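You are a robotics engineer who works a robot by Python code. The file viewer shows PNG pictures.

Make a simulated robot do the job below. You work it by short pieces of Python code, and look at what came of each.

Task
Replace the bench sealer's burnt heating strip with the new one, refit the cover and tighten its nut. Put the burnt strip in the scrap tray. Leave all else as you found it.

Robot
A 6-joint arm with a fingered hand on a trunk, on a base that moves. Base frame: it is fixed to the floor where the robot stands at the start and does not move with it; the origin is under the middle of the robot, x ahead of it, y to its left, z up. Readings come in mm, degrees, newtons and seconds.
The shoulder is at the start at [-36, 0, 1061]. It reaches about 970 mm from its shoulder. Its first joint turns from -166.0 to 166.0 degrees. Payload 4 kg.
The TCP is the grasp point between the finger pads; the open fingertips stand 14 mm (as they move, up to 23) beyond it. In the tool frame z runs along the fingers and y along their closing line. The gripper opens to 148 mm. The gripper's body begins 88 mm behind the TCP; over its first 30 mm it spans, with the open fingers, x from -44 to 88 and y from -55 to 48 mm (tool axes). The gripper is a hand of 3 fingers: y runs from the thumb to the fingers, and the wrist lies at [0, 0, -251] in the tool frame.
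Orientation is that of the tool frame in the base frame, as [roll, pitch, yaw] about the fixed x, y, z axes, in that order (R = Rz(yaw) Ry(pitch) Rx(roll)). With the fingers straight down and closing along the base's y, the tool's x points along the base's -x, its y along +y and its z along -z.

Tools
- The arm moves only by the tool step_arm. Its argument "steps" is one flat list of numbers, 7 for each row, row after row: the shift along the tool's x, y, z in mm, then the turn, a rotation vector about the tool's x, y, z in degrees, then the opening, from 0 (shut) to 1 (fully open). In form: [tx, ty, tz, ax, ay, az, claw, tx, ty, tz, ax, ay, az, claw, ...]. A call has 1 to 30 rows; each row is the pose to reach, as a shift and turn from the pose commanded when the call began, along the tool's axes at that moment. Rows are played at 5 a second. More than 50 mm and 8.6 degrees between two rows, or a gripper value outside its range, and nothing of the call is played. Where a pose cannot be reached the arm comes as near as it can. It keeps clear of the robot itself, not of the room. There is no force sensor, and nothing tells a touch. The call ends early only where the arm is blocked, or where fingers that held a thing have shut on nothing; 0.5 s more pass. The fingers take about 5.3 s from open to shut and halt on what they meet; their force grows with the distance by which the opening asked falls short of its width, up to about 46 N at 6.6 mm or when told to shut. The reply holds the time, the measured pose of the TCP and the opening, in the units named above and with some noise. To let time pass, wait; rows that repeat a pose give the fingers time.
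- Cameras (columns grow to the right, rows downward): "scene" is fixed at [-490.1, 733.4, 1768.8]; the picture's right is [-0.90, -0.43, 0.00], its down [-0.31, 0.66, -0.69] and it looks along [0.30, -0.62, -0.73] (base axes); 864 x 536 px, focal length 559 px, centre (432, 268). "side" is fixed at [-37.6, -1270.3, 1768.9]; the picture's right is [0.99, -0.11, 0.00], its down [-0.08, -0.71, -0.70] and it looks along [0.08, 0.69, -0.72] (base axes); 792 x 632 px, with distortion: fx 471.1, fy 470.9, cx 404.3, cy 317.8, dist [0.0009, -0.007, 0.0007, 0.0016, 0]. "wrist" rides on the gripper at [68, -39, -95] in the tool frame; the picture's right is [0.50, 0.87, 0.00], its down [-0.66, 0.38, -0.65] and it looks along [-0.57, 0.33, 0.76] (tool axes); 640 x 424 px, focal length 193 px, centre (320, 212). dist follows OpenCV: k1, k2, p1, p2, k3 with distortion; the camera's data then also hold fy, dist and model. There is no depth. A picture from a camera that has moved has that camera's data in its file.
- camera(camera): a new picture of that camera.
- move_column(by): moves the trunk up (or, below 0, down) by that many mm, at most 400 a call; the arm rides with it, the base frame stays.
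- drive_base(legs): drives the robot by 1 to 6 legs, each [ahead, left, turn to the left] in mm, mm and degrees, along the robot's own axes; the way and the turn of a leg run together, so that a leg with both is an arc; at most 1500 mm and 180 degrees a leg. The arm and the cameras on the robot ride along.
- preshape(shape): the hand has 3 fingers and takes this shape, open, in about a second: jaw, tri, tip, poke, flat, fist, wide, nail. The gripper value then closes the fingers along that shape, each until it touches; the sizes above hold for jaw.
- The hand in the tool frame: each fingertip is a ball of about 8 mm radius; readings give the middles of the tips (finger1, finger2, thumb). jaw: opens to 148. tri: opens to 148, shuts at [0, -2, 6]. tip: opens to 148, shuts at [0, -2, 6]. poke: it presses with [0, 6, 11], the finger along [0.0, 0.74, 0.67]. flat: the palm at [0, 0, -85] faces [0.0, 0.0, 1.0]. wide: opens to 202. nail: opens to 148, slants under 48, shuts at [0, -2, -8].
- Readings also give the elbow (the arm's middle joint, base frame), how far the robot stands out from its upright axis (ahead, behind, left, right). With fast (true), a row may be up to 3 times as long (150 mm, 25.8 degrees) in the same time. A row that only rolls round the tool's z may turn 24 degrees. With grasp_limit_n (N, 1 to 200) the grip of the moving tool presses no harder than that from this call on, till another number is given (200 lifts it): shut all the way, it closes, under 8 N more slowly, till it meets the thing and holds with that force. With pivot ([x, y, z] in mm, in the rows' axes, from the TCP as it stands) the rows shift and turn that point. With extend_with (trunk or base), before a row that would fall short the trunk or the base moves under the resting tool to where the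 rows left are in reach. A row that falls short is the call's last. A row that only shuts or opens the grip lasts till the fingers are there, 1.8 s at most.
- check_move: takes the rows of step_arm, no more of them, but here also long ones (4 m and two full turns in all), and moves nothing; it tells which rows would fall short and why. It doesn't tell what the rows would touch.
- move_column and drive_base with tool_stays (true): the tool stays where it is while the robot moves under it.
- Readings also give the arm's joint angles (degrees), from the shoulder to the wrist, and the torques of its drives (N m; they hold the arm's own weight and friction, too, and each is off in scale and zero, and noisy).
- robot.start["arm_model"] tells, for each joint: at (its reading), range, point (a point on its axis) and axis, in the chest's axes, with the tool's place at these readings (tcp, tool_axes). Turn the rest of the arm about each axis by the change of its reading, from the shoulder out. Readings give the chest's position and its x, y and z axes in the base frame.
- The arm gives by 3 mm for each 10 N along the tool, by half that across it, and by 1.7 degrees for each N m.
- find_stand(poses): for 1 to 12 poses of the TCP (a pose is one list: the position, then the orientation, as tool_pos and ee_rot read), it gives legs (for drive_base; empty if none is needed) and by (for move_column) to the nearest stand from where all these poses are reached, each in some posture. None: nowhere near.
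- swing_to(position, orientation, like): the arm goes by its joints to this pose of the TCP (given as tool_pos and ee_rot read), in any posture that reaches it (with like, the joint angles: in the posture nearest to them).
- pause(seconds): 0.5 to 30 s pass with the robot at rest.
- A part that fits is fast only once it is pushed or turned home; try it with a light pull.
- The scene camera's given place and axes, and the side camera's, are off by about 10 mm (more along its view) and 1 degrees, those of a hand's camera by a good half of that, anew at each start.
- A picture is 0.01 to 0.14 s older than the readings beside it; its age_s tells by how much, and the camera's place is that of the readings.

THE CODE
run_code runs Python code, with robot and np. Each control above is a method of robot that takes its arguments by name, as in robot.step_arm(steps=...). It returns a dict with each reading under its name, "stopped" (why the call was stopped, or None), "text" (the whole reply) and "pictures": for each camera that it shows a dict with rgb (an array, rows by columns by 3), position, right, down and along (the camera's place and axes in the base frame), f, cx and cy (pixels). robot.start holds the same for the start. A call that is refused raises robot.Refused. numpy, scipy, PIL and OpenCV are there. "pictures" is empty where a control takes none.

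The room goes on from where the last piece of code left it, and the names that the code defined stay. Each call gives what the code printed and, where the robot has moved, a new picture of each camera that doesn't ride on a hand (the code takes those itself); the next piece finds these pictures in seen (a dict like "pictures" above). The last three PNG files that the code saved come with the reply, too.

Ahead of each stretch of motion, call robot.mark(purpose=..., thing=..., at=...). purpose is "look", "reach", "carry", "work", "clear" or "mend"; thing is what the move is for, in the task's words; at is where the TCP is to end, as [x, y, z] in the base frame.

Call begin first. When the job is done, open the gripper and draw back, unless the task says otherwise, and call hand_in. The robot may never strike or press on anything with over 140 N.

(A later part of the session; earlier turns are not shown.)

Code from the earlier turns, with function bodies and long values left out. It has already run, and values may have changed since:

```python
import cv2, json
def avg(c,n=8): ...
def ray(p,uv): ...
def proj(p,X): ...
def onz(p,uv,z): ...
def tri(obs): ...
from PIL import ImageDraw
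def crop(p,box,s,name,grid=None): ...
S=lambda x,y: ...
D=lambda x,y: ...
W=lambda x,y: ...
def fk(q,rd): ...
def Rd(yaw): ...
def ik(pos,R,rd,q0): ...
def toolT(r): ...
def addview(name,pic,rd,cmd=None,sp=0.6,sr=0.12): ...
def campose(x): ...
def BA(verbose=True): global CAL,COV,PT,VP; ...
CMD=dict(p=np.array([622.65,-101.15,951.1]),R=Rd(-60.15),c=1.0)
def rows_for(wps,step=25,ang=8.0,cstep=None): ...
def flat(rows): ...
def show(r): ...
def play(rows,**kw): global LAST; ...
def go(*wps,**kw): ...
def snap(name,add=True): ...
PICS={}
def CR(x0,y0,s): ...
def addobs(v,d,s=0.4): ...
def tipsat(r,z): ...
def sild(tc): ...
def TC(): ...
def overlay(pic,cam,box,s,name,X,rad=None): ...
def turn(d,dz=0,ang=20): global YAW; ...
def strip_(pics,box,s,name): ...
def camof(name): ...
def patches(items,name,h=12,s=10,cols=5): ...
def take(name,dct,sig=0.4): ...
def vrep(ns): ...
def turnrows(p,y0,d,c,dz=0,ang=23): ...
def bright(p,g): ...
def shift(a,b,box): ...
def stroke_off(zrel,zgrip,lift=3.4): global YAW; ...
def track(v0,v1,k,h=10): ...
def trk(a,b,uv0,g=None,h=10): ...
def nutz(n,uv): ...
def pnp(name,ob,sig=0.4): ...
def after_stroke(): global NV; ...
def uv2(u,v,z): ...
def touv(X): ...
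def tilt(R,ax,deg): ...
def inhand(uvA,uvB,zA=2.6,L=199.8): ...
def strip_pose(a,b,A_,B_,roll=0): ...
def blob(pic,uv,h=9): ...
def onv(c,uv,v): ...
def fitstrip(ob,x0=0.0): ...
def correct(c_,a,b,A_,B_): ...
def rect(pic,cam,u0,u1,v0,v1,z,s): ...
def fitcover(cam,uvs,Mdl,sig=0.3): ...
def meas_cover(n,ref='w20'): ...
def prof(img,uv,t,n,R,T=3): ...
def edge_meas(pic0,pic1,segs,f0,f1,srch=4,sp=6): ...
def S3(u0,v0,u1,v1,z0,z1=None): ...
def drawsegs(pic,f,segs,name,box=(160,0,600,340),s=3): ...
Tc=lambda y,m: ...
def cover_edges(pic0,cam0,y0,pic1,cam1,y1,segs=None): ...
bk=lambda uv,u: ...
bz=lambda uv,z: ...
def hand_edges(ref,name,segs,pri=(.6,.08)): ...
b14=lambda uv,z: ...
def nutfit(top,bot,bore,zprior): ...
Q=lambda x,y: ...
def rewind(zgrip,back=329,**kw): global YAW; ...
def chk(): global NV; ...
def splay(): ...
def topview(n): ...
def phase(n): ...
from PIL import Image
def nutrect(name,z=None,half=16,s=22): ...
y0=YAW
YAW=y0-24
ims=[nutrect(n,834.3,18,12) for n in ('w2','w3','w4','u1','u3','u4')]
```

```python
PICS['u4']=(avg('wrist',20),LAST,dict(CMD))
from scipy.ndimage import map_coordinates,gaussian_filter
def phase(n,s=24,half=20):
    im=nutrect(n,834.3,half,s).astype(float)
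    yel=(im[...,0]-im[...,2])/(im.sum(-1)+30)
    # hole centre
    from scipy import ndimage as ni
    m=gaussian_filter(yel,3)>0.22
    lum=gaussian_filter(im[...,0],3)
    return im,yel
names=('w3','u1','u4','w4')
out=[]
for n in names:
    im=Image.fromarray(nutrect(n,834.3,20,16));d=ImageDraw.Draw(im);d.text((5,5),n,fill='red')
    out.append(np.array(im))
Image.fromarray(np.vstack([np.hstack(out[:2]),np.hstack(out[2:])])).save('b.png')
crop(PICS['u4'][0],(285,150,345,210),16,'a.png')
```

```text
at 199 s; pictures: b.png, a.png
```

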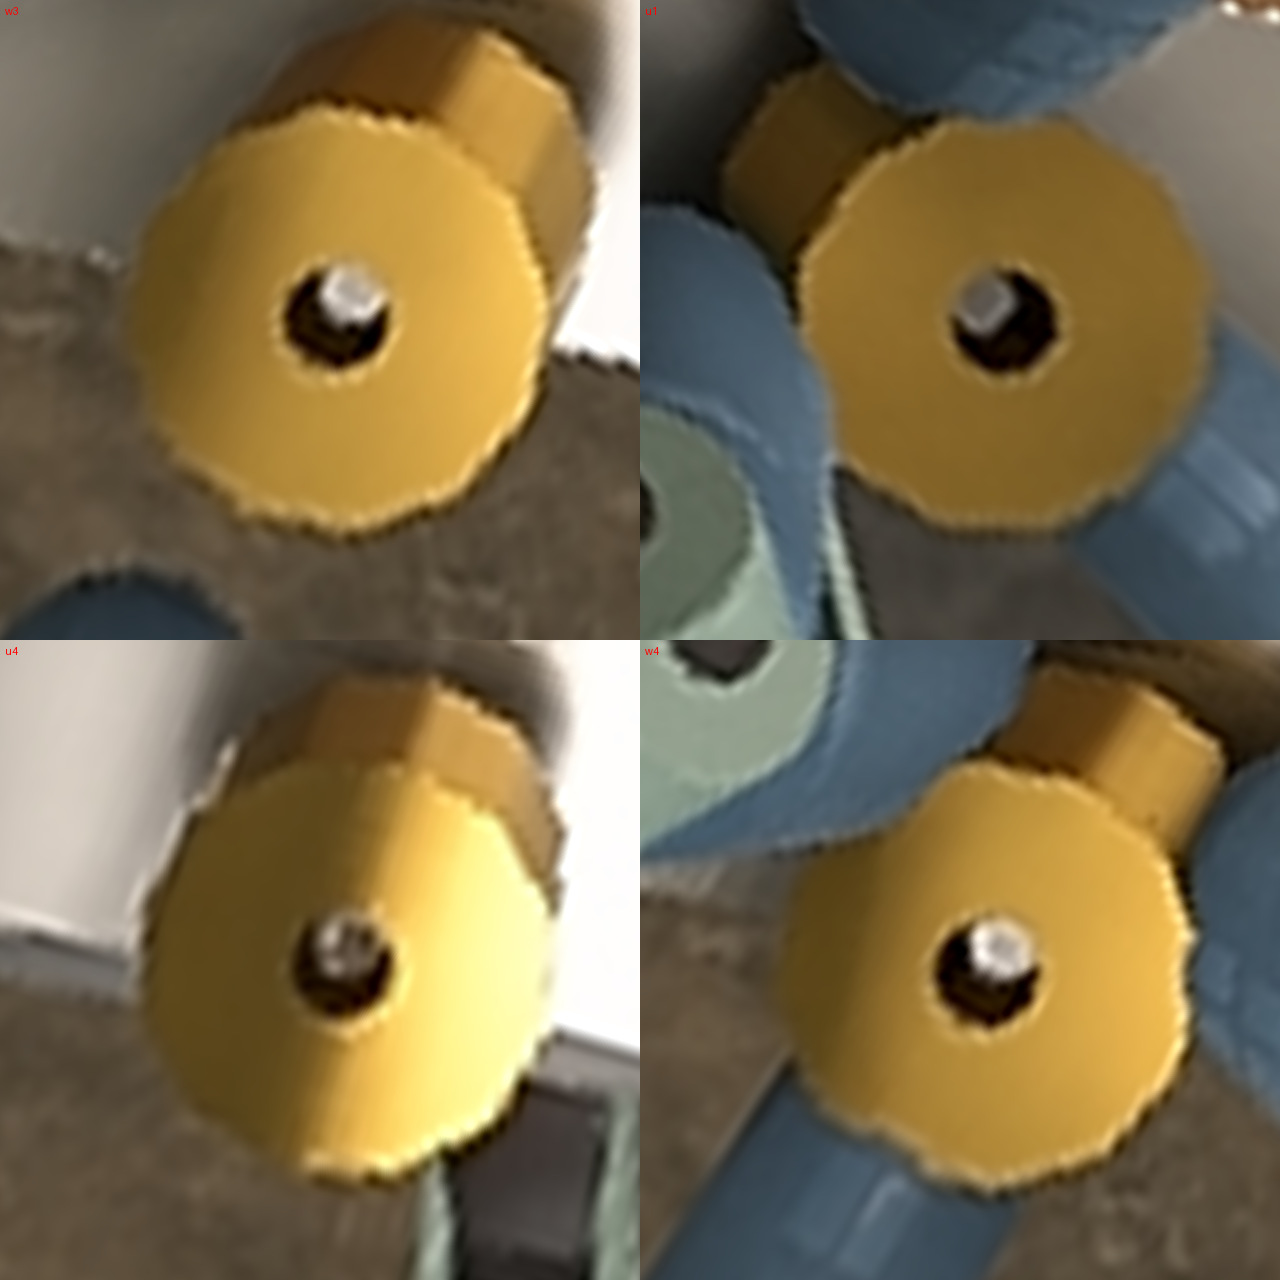

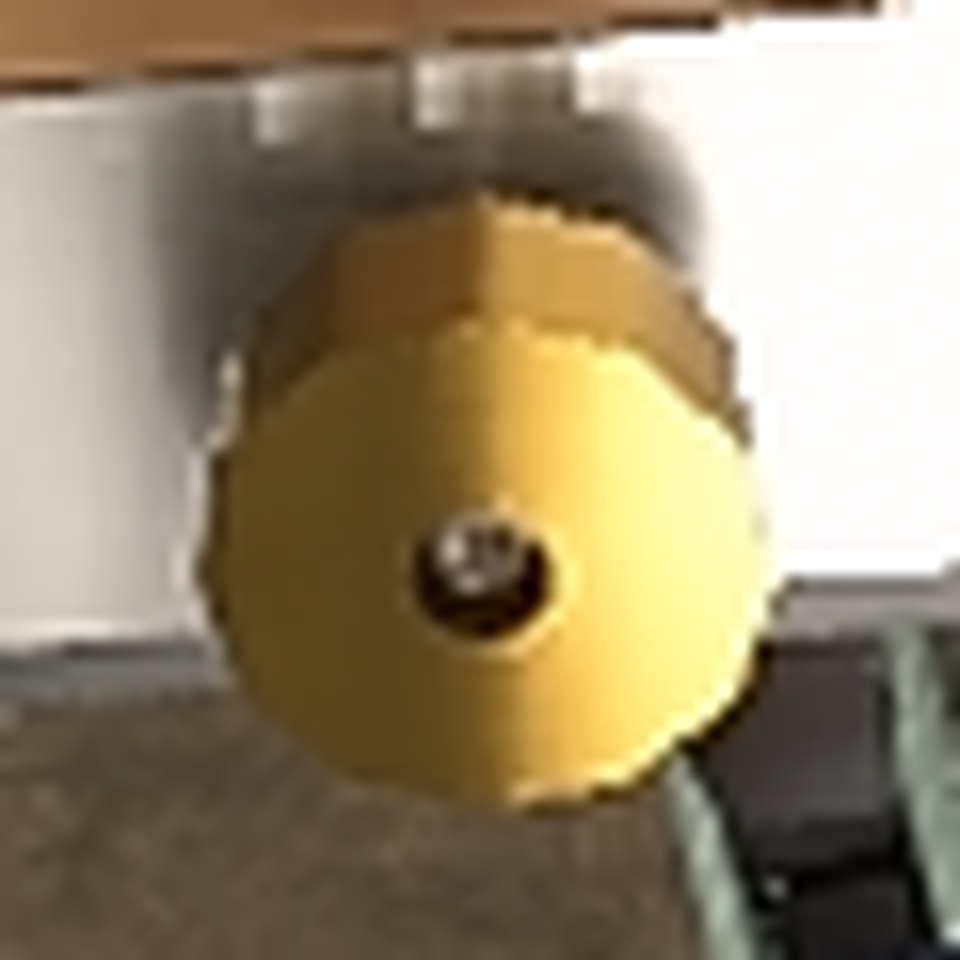

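```python
names=['w4','w5','t3','t4','t5','t6','t7','t8','t9']
out=[]
for n in names:
    r=PICS[n][1];print(n,r['clock'],r['ee_rot'],r['joint angles'][6],r['joint torques'][6])
    a=nutrect(n,834.3,22,12)
    # centre on the hole
    g=gaussian_filter(a[...,0].astype(float)-a[...,2],2)
    yy,xx=np.mgrid[:g.shape[0],:g.shape[1]]
    best=None
    k=np.hypot(*np.mgrid[-60:61,-60:61]);K=((k>42)&(k<56))/((k>42)&(k<56)).sum()-(k<36)/(k<36).sum()
    sc=cv2.filter2D(np.clip(g,0,70),-1,K);sc[np.hypot(xx-264,yy-264)>70]=-1e9
    cy,cx=np.unravel_index(sc.argmax(),sc.shape)
    im=Image.fromarray(a).crop((cx-200,cy-200,cx+200,cy+200));d=ImageDraw.Draw(im);d.text((5,5),n+' j7 %.0f'%r['joint angles'][6],fill='red')
    for an in range(0,360,30):
        u=np.array([np.cos(np.radians(an)),-np.sin(np.radians(an))]);d.line([tuple(200+u*168),tuple(200+u*185)],fill='red')
    out.append(np.array(im))
Image.fromarray(np.vstack([np.hstack(out[i:i+3]) for i in (0,3,6)])).save('b.png')
```

```text
w4 15.3 [179.9, -0.2, -60.1] 164.0 0.15
w5 17.4 [179.7, 0.0, 50.1] 53.8 0.05
t3 181.1 [-180.0, -0.3, 46.1] 57.0 0.14
t4 181.8 [179.9, -0.1, 26.2] 76.8 0.13
t5 182.5 [-179.9, 0.3, 4.1] 99.1 0.21
t6 183.2 [-179.9, 0.0, -18.1] 121.0 0.36
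t7 184.2 [-179.9, -0.2, -29.5] 133.0 0.36
t8 184.9 [179.9, -0.1, -41.5] 145.1 0.36
t9 185.8 [-179.6, -0.2, -55.5] 158.8 0.4
at 199 s; pictures: b.png
```

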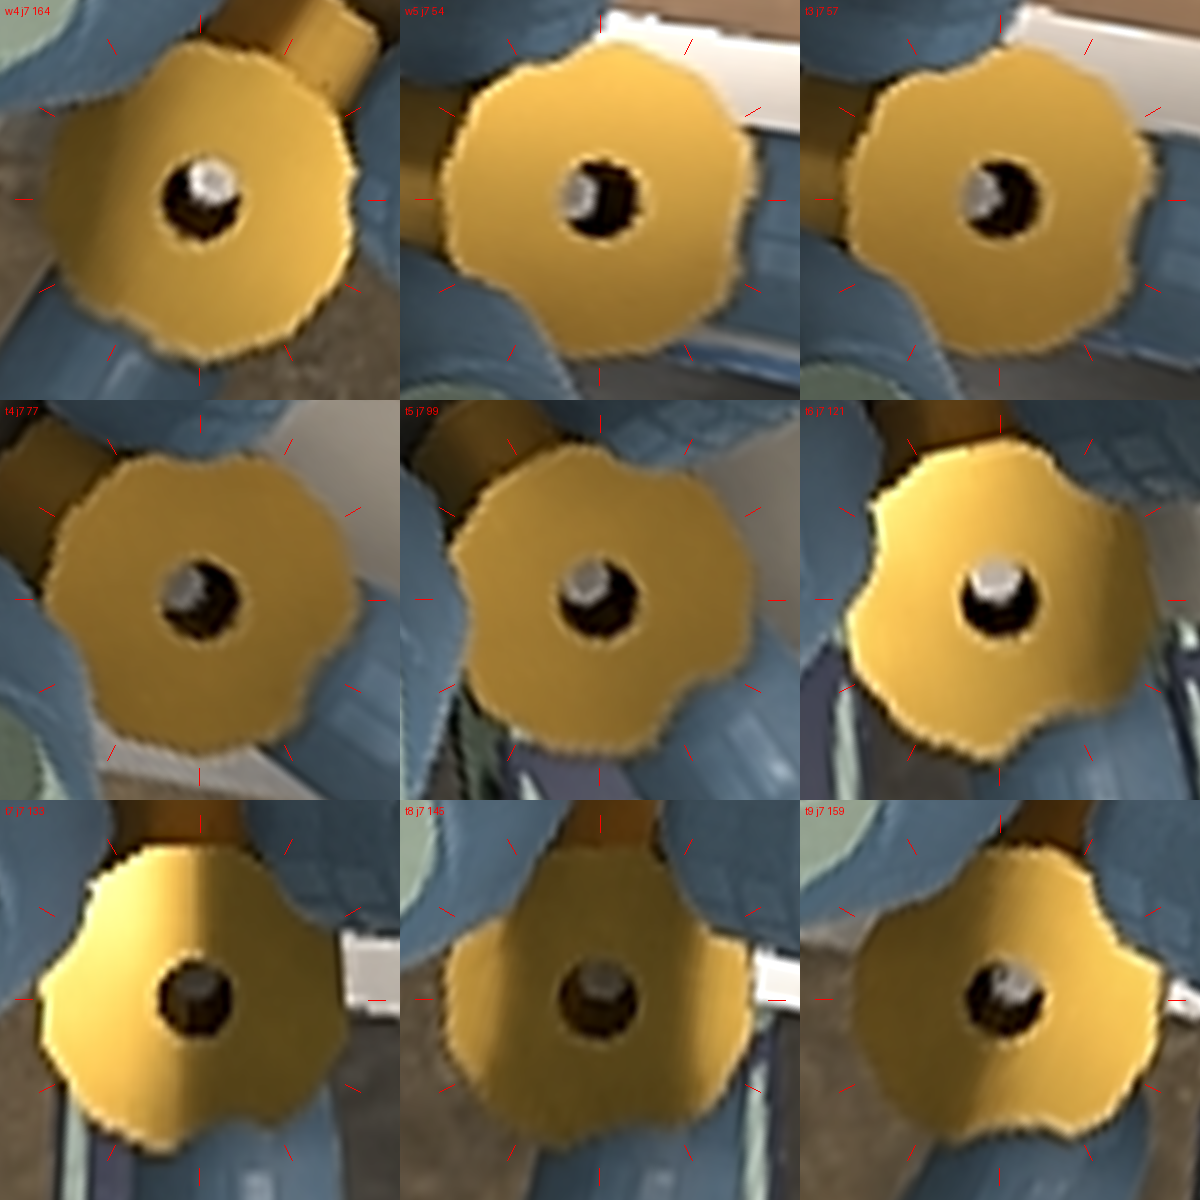

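```python
wps=(dict(p=[600,-108,910],w=80),dict(p=[575,-130,960],w=105),dict(p=[545,-155,1000],w=125))
rows=rows_for(wps)
chk=robot.check_move(steps=flat(rows));print(chk['text'][:400])
robot.mark(purpose='clear',thing='bench sealer',at=[545,-155,1000])
go(*wps,grasp_limit_n=200)
snap('fin',False)
Image.fromarray(PICS['fin'][0]['rgb']).resize((1280,848),Image.LANCZOS).save('a.png')
a=np.array(Image.fromarray(robot.start['pictures']['side']['rgb']).crop((520,170,792,360)).resize((816,570),Image.LANCZOS))
b=np.array(Image.fromarray(avg('side')['rgb']).crop((520,170,792,360)).resize((816,570),Image.LANCZOS))
Image.fromarray(np.hstack([a,b])).save('b.png')
a=np.array(Image.fromarray(robot.start['pictures']['scene']['rgb']).crop((20,40,292,260)).resize((816,660),Image.LANCZOS))
b=np.array(Image.fromarray(avg('scene')['rgb']).crop((20,40,292,260)).resize((816,660),Image.LANCZOS))
Image.fromarray(np.hstack([a,b])).save('c.png')
```

```text
every row is in reach
fingertips at the last pose, as now bent (base frame): [[553.0, -192.0, 993.0], [510.0, -144.0, 993.0], [573.0, -130.0, 993.0]]
t 201.4 stopped None pos [546.1, -156.6, 998.4] cmd [ 545. -155. 1000.] rot [-180.0, -0.4, -46.8] cmd [180.   0. -47.] w 123.2
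  q [-3.3, -10.4, 0.0, 129.0, -1.1, 51.2, 140.5] tau [-0.07, -7.96, -0.41, -7.26, -0.21, 0.11, 0.1] tips [[61.3, 34.1, 6.1], [-60.6, 35.7, 6.1], [0.4, -70.0, 6.6]] trunk [-213.0, 104.0]
at 201 s; pictures: scene, side, a.png, b.png, c.png
```

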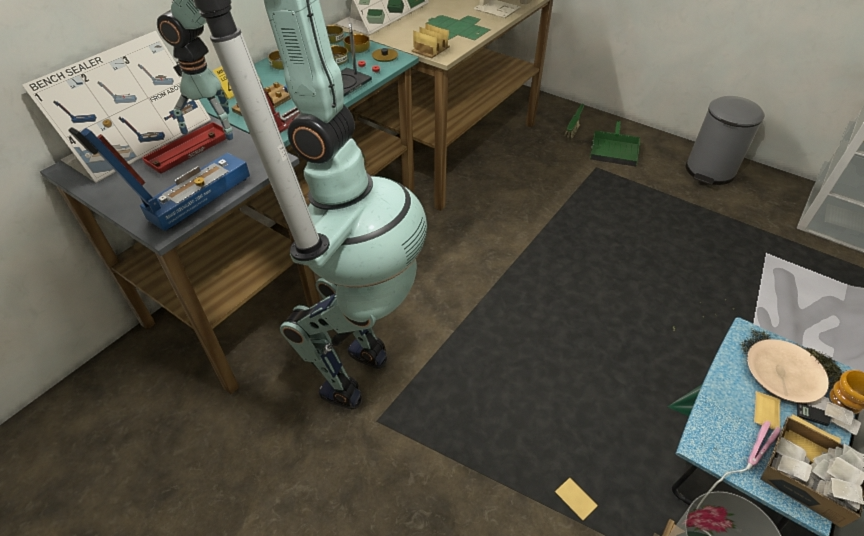

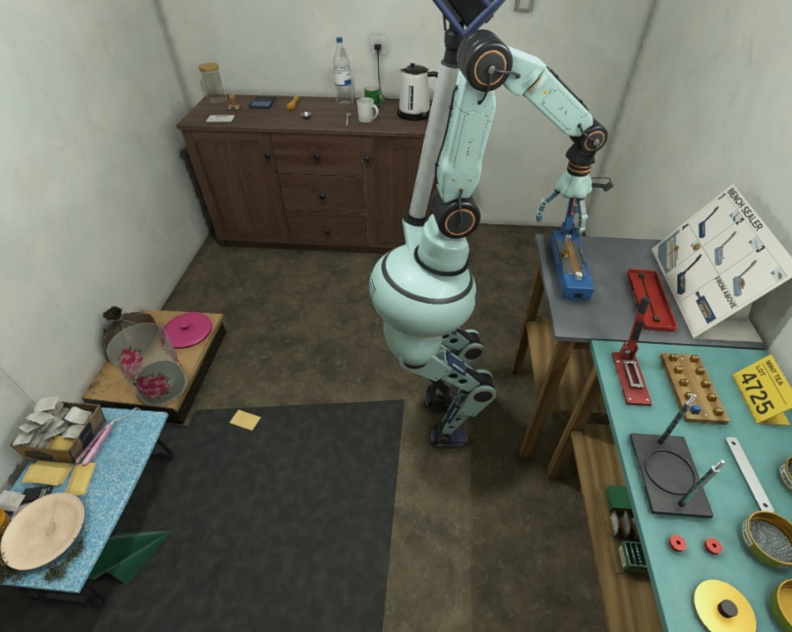

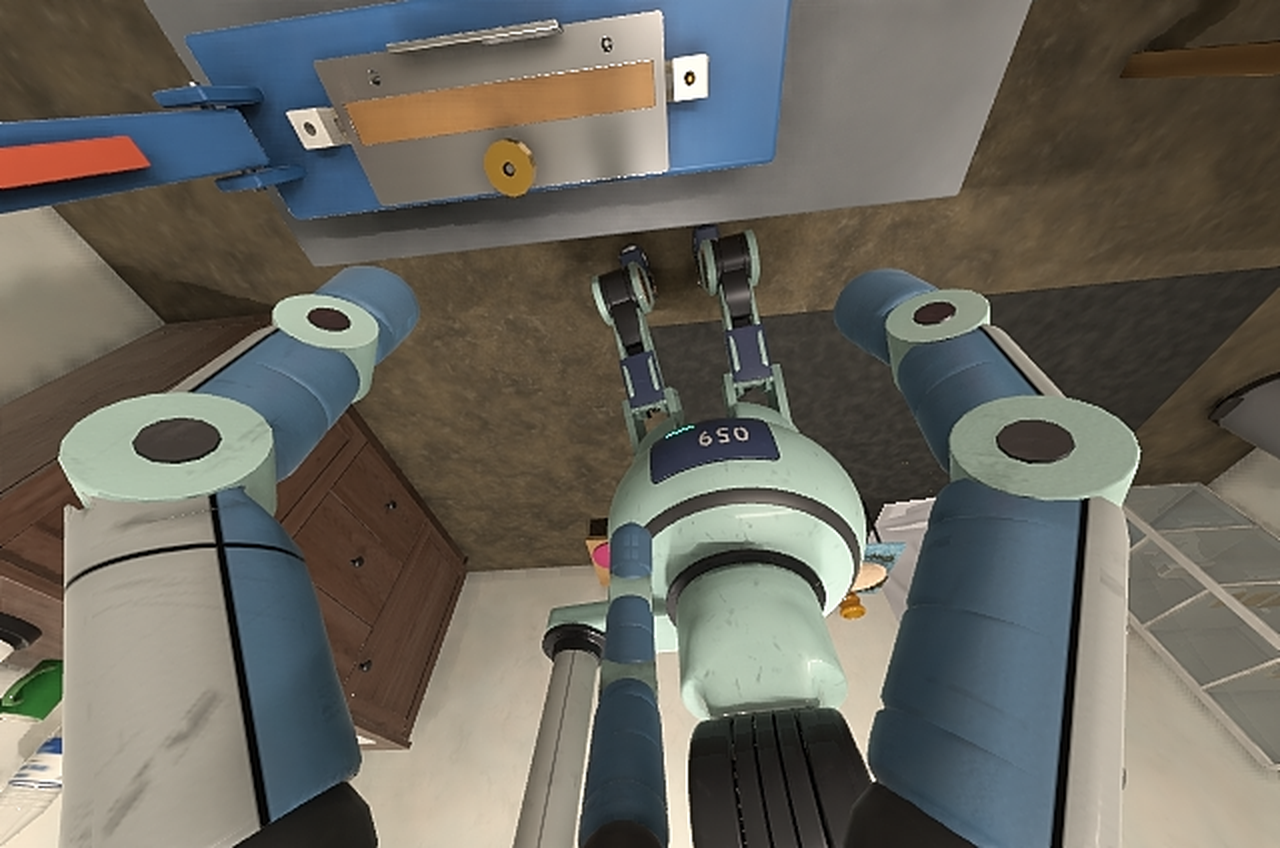

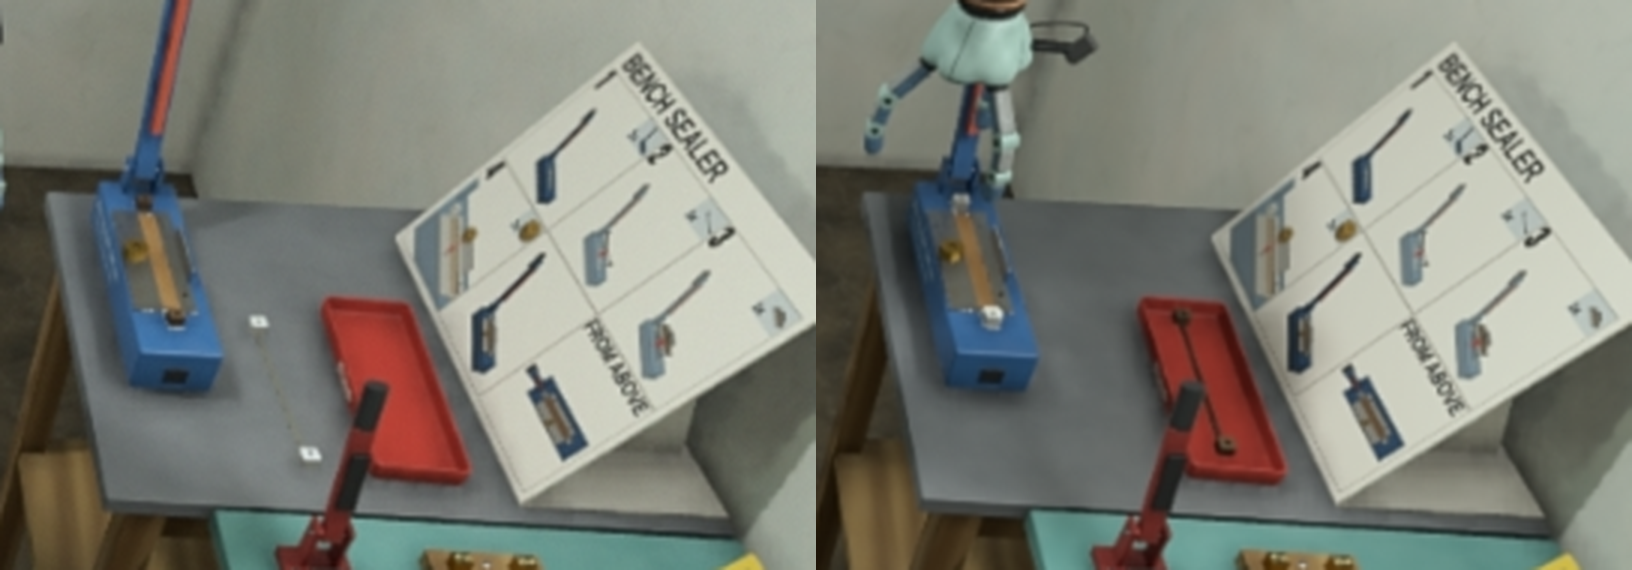

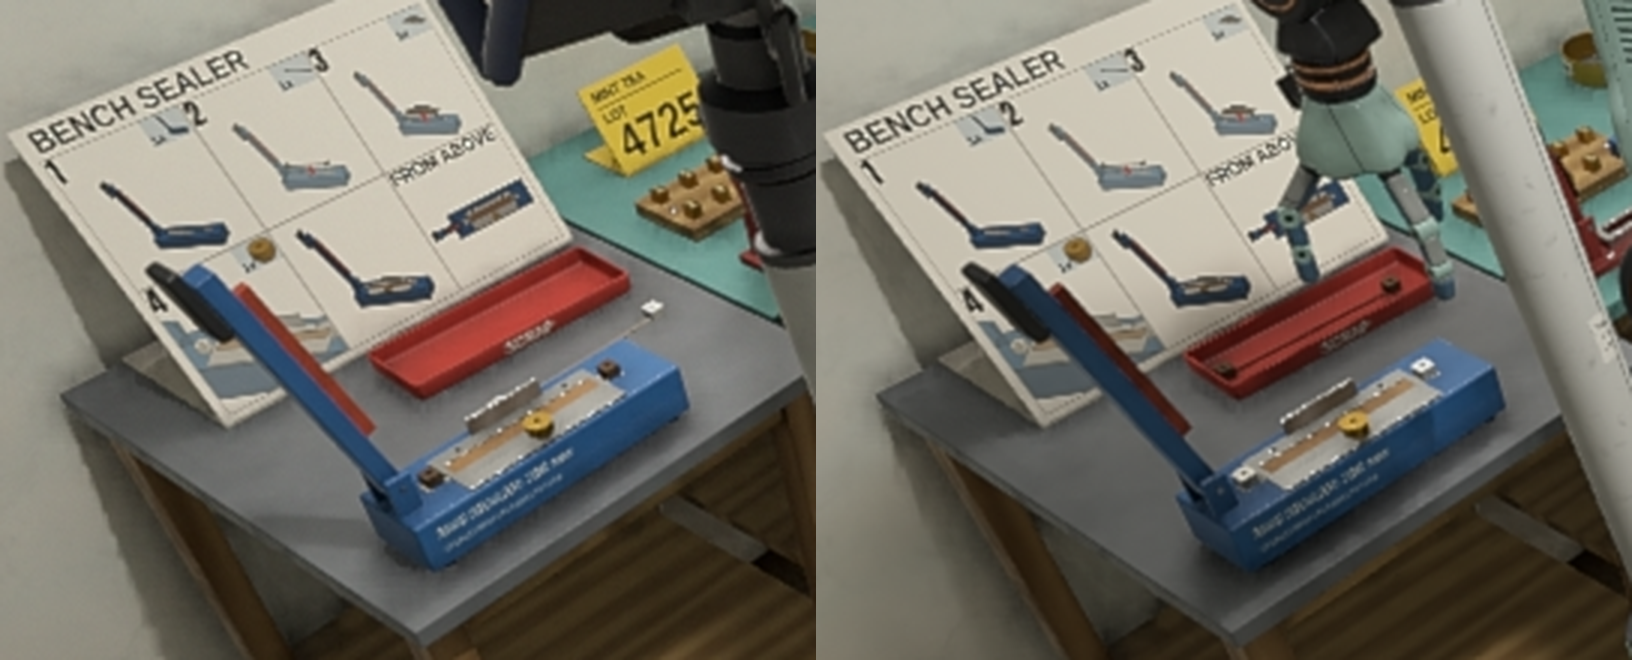

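Request:
hand_in()

```text
Handed in.
```

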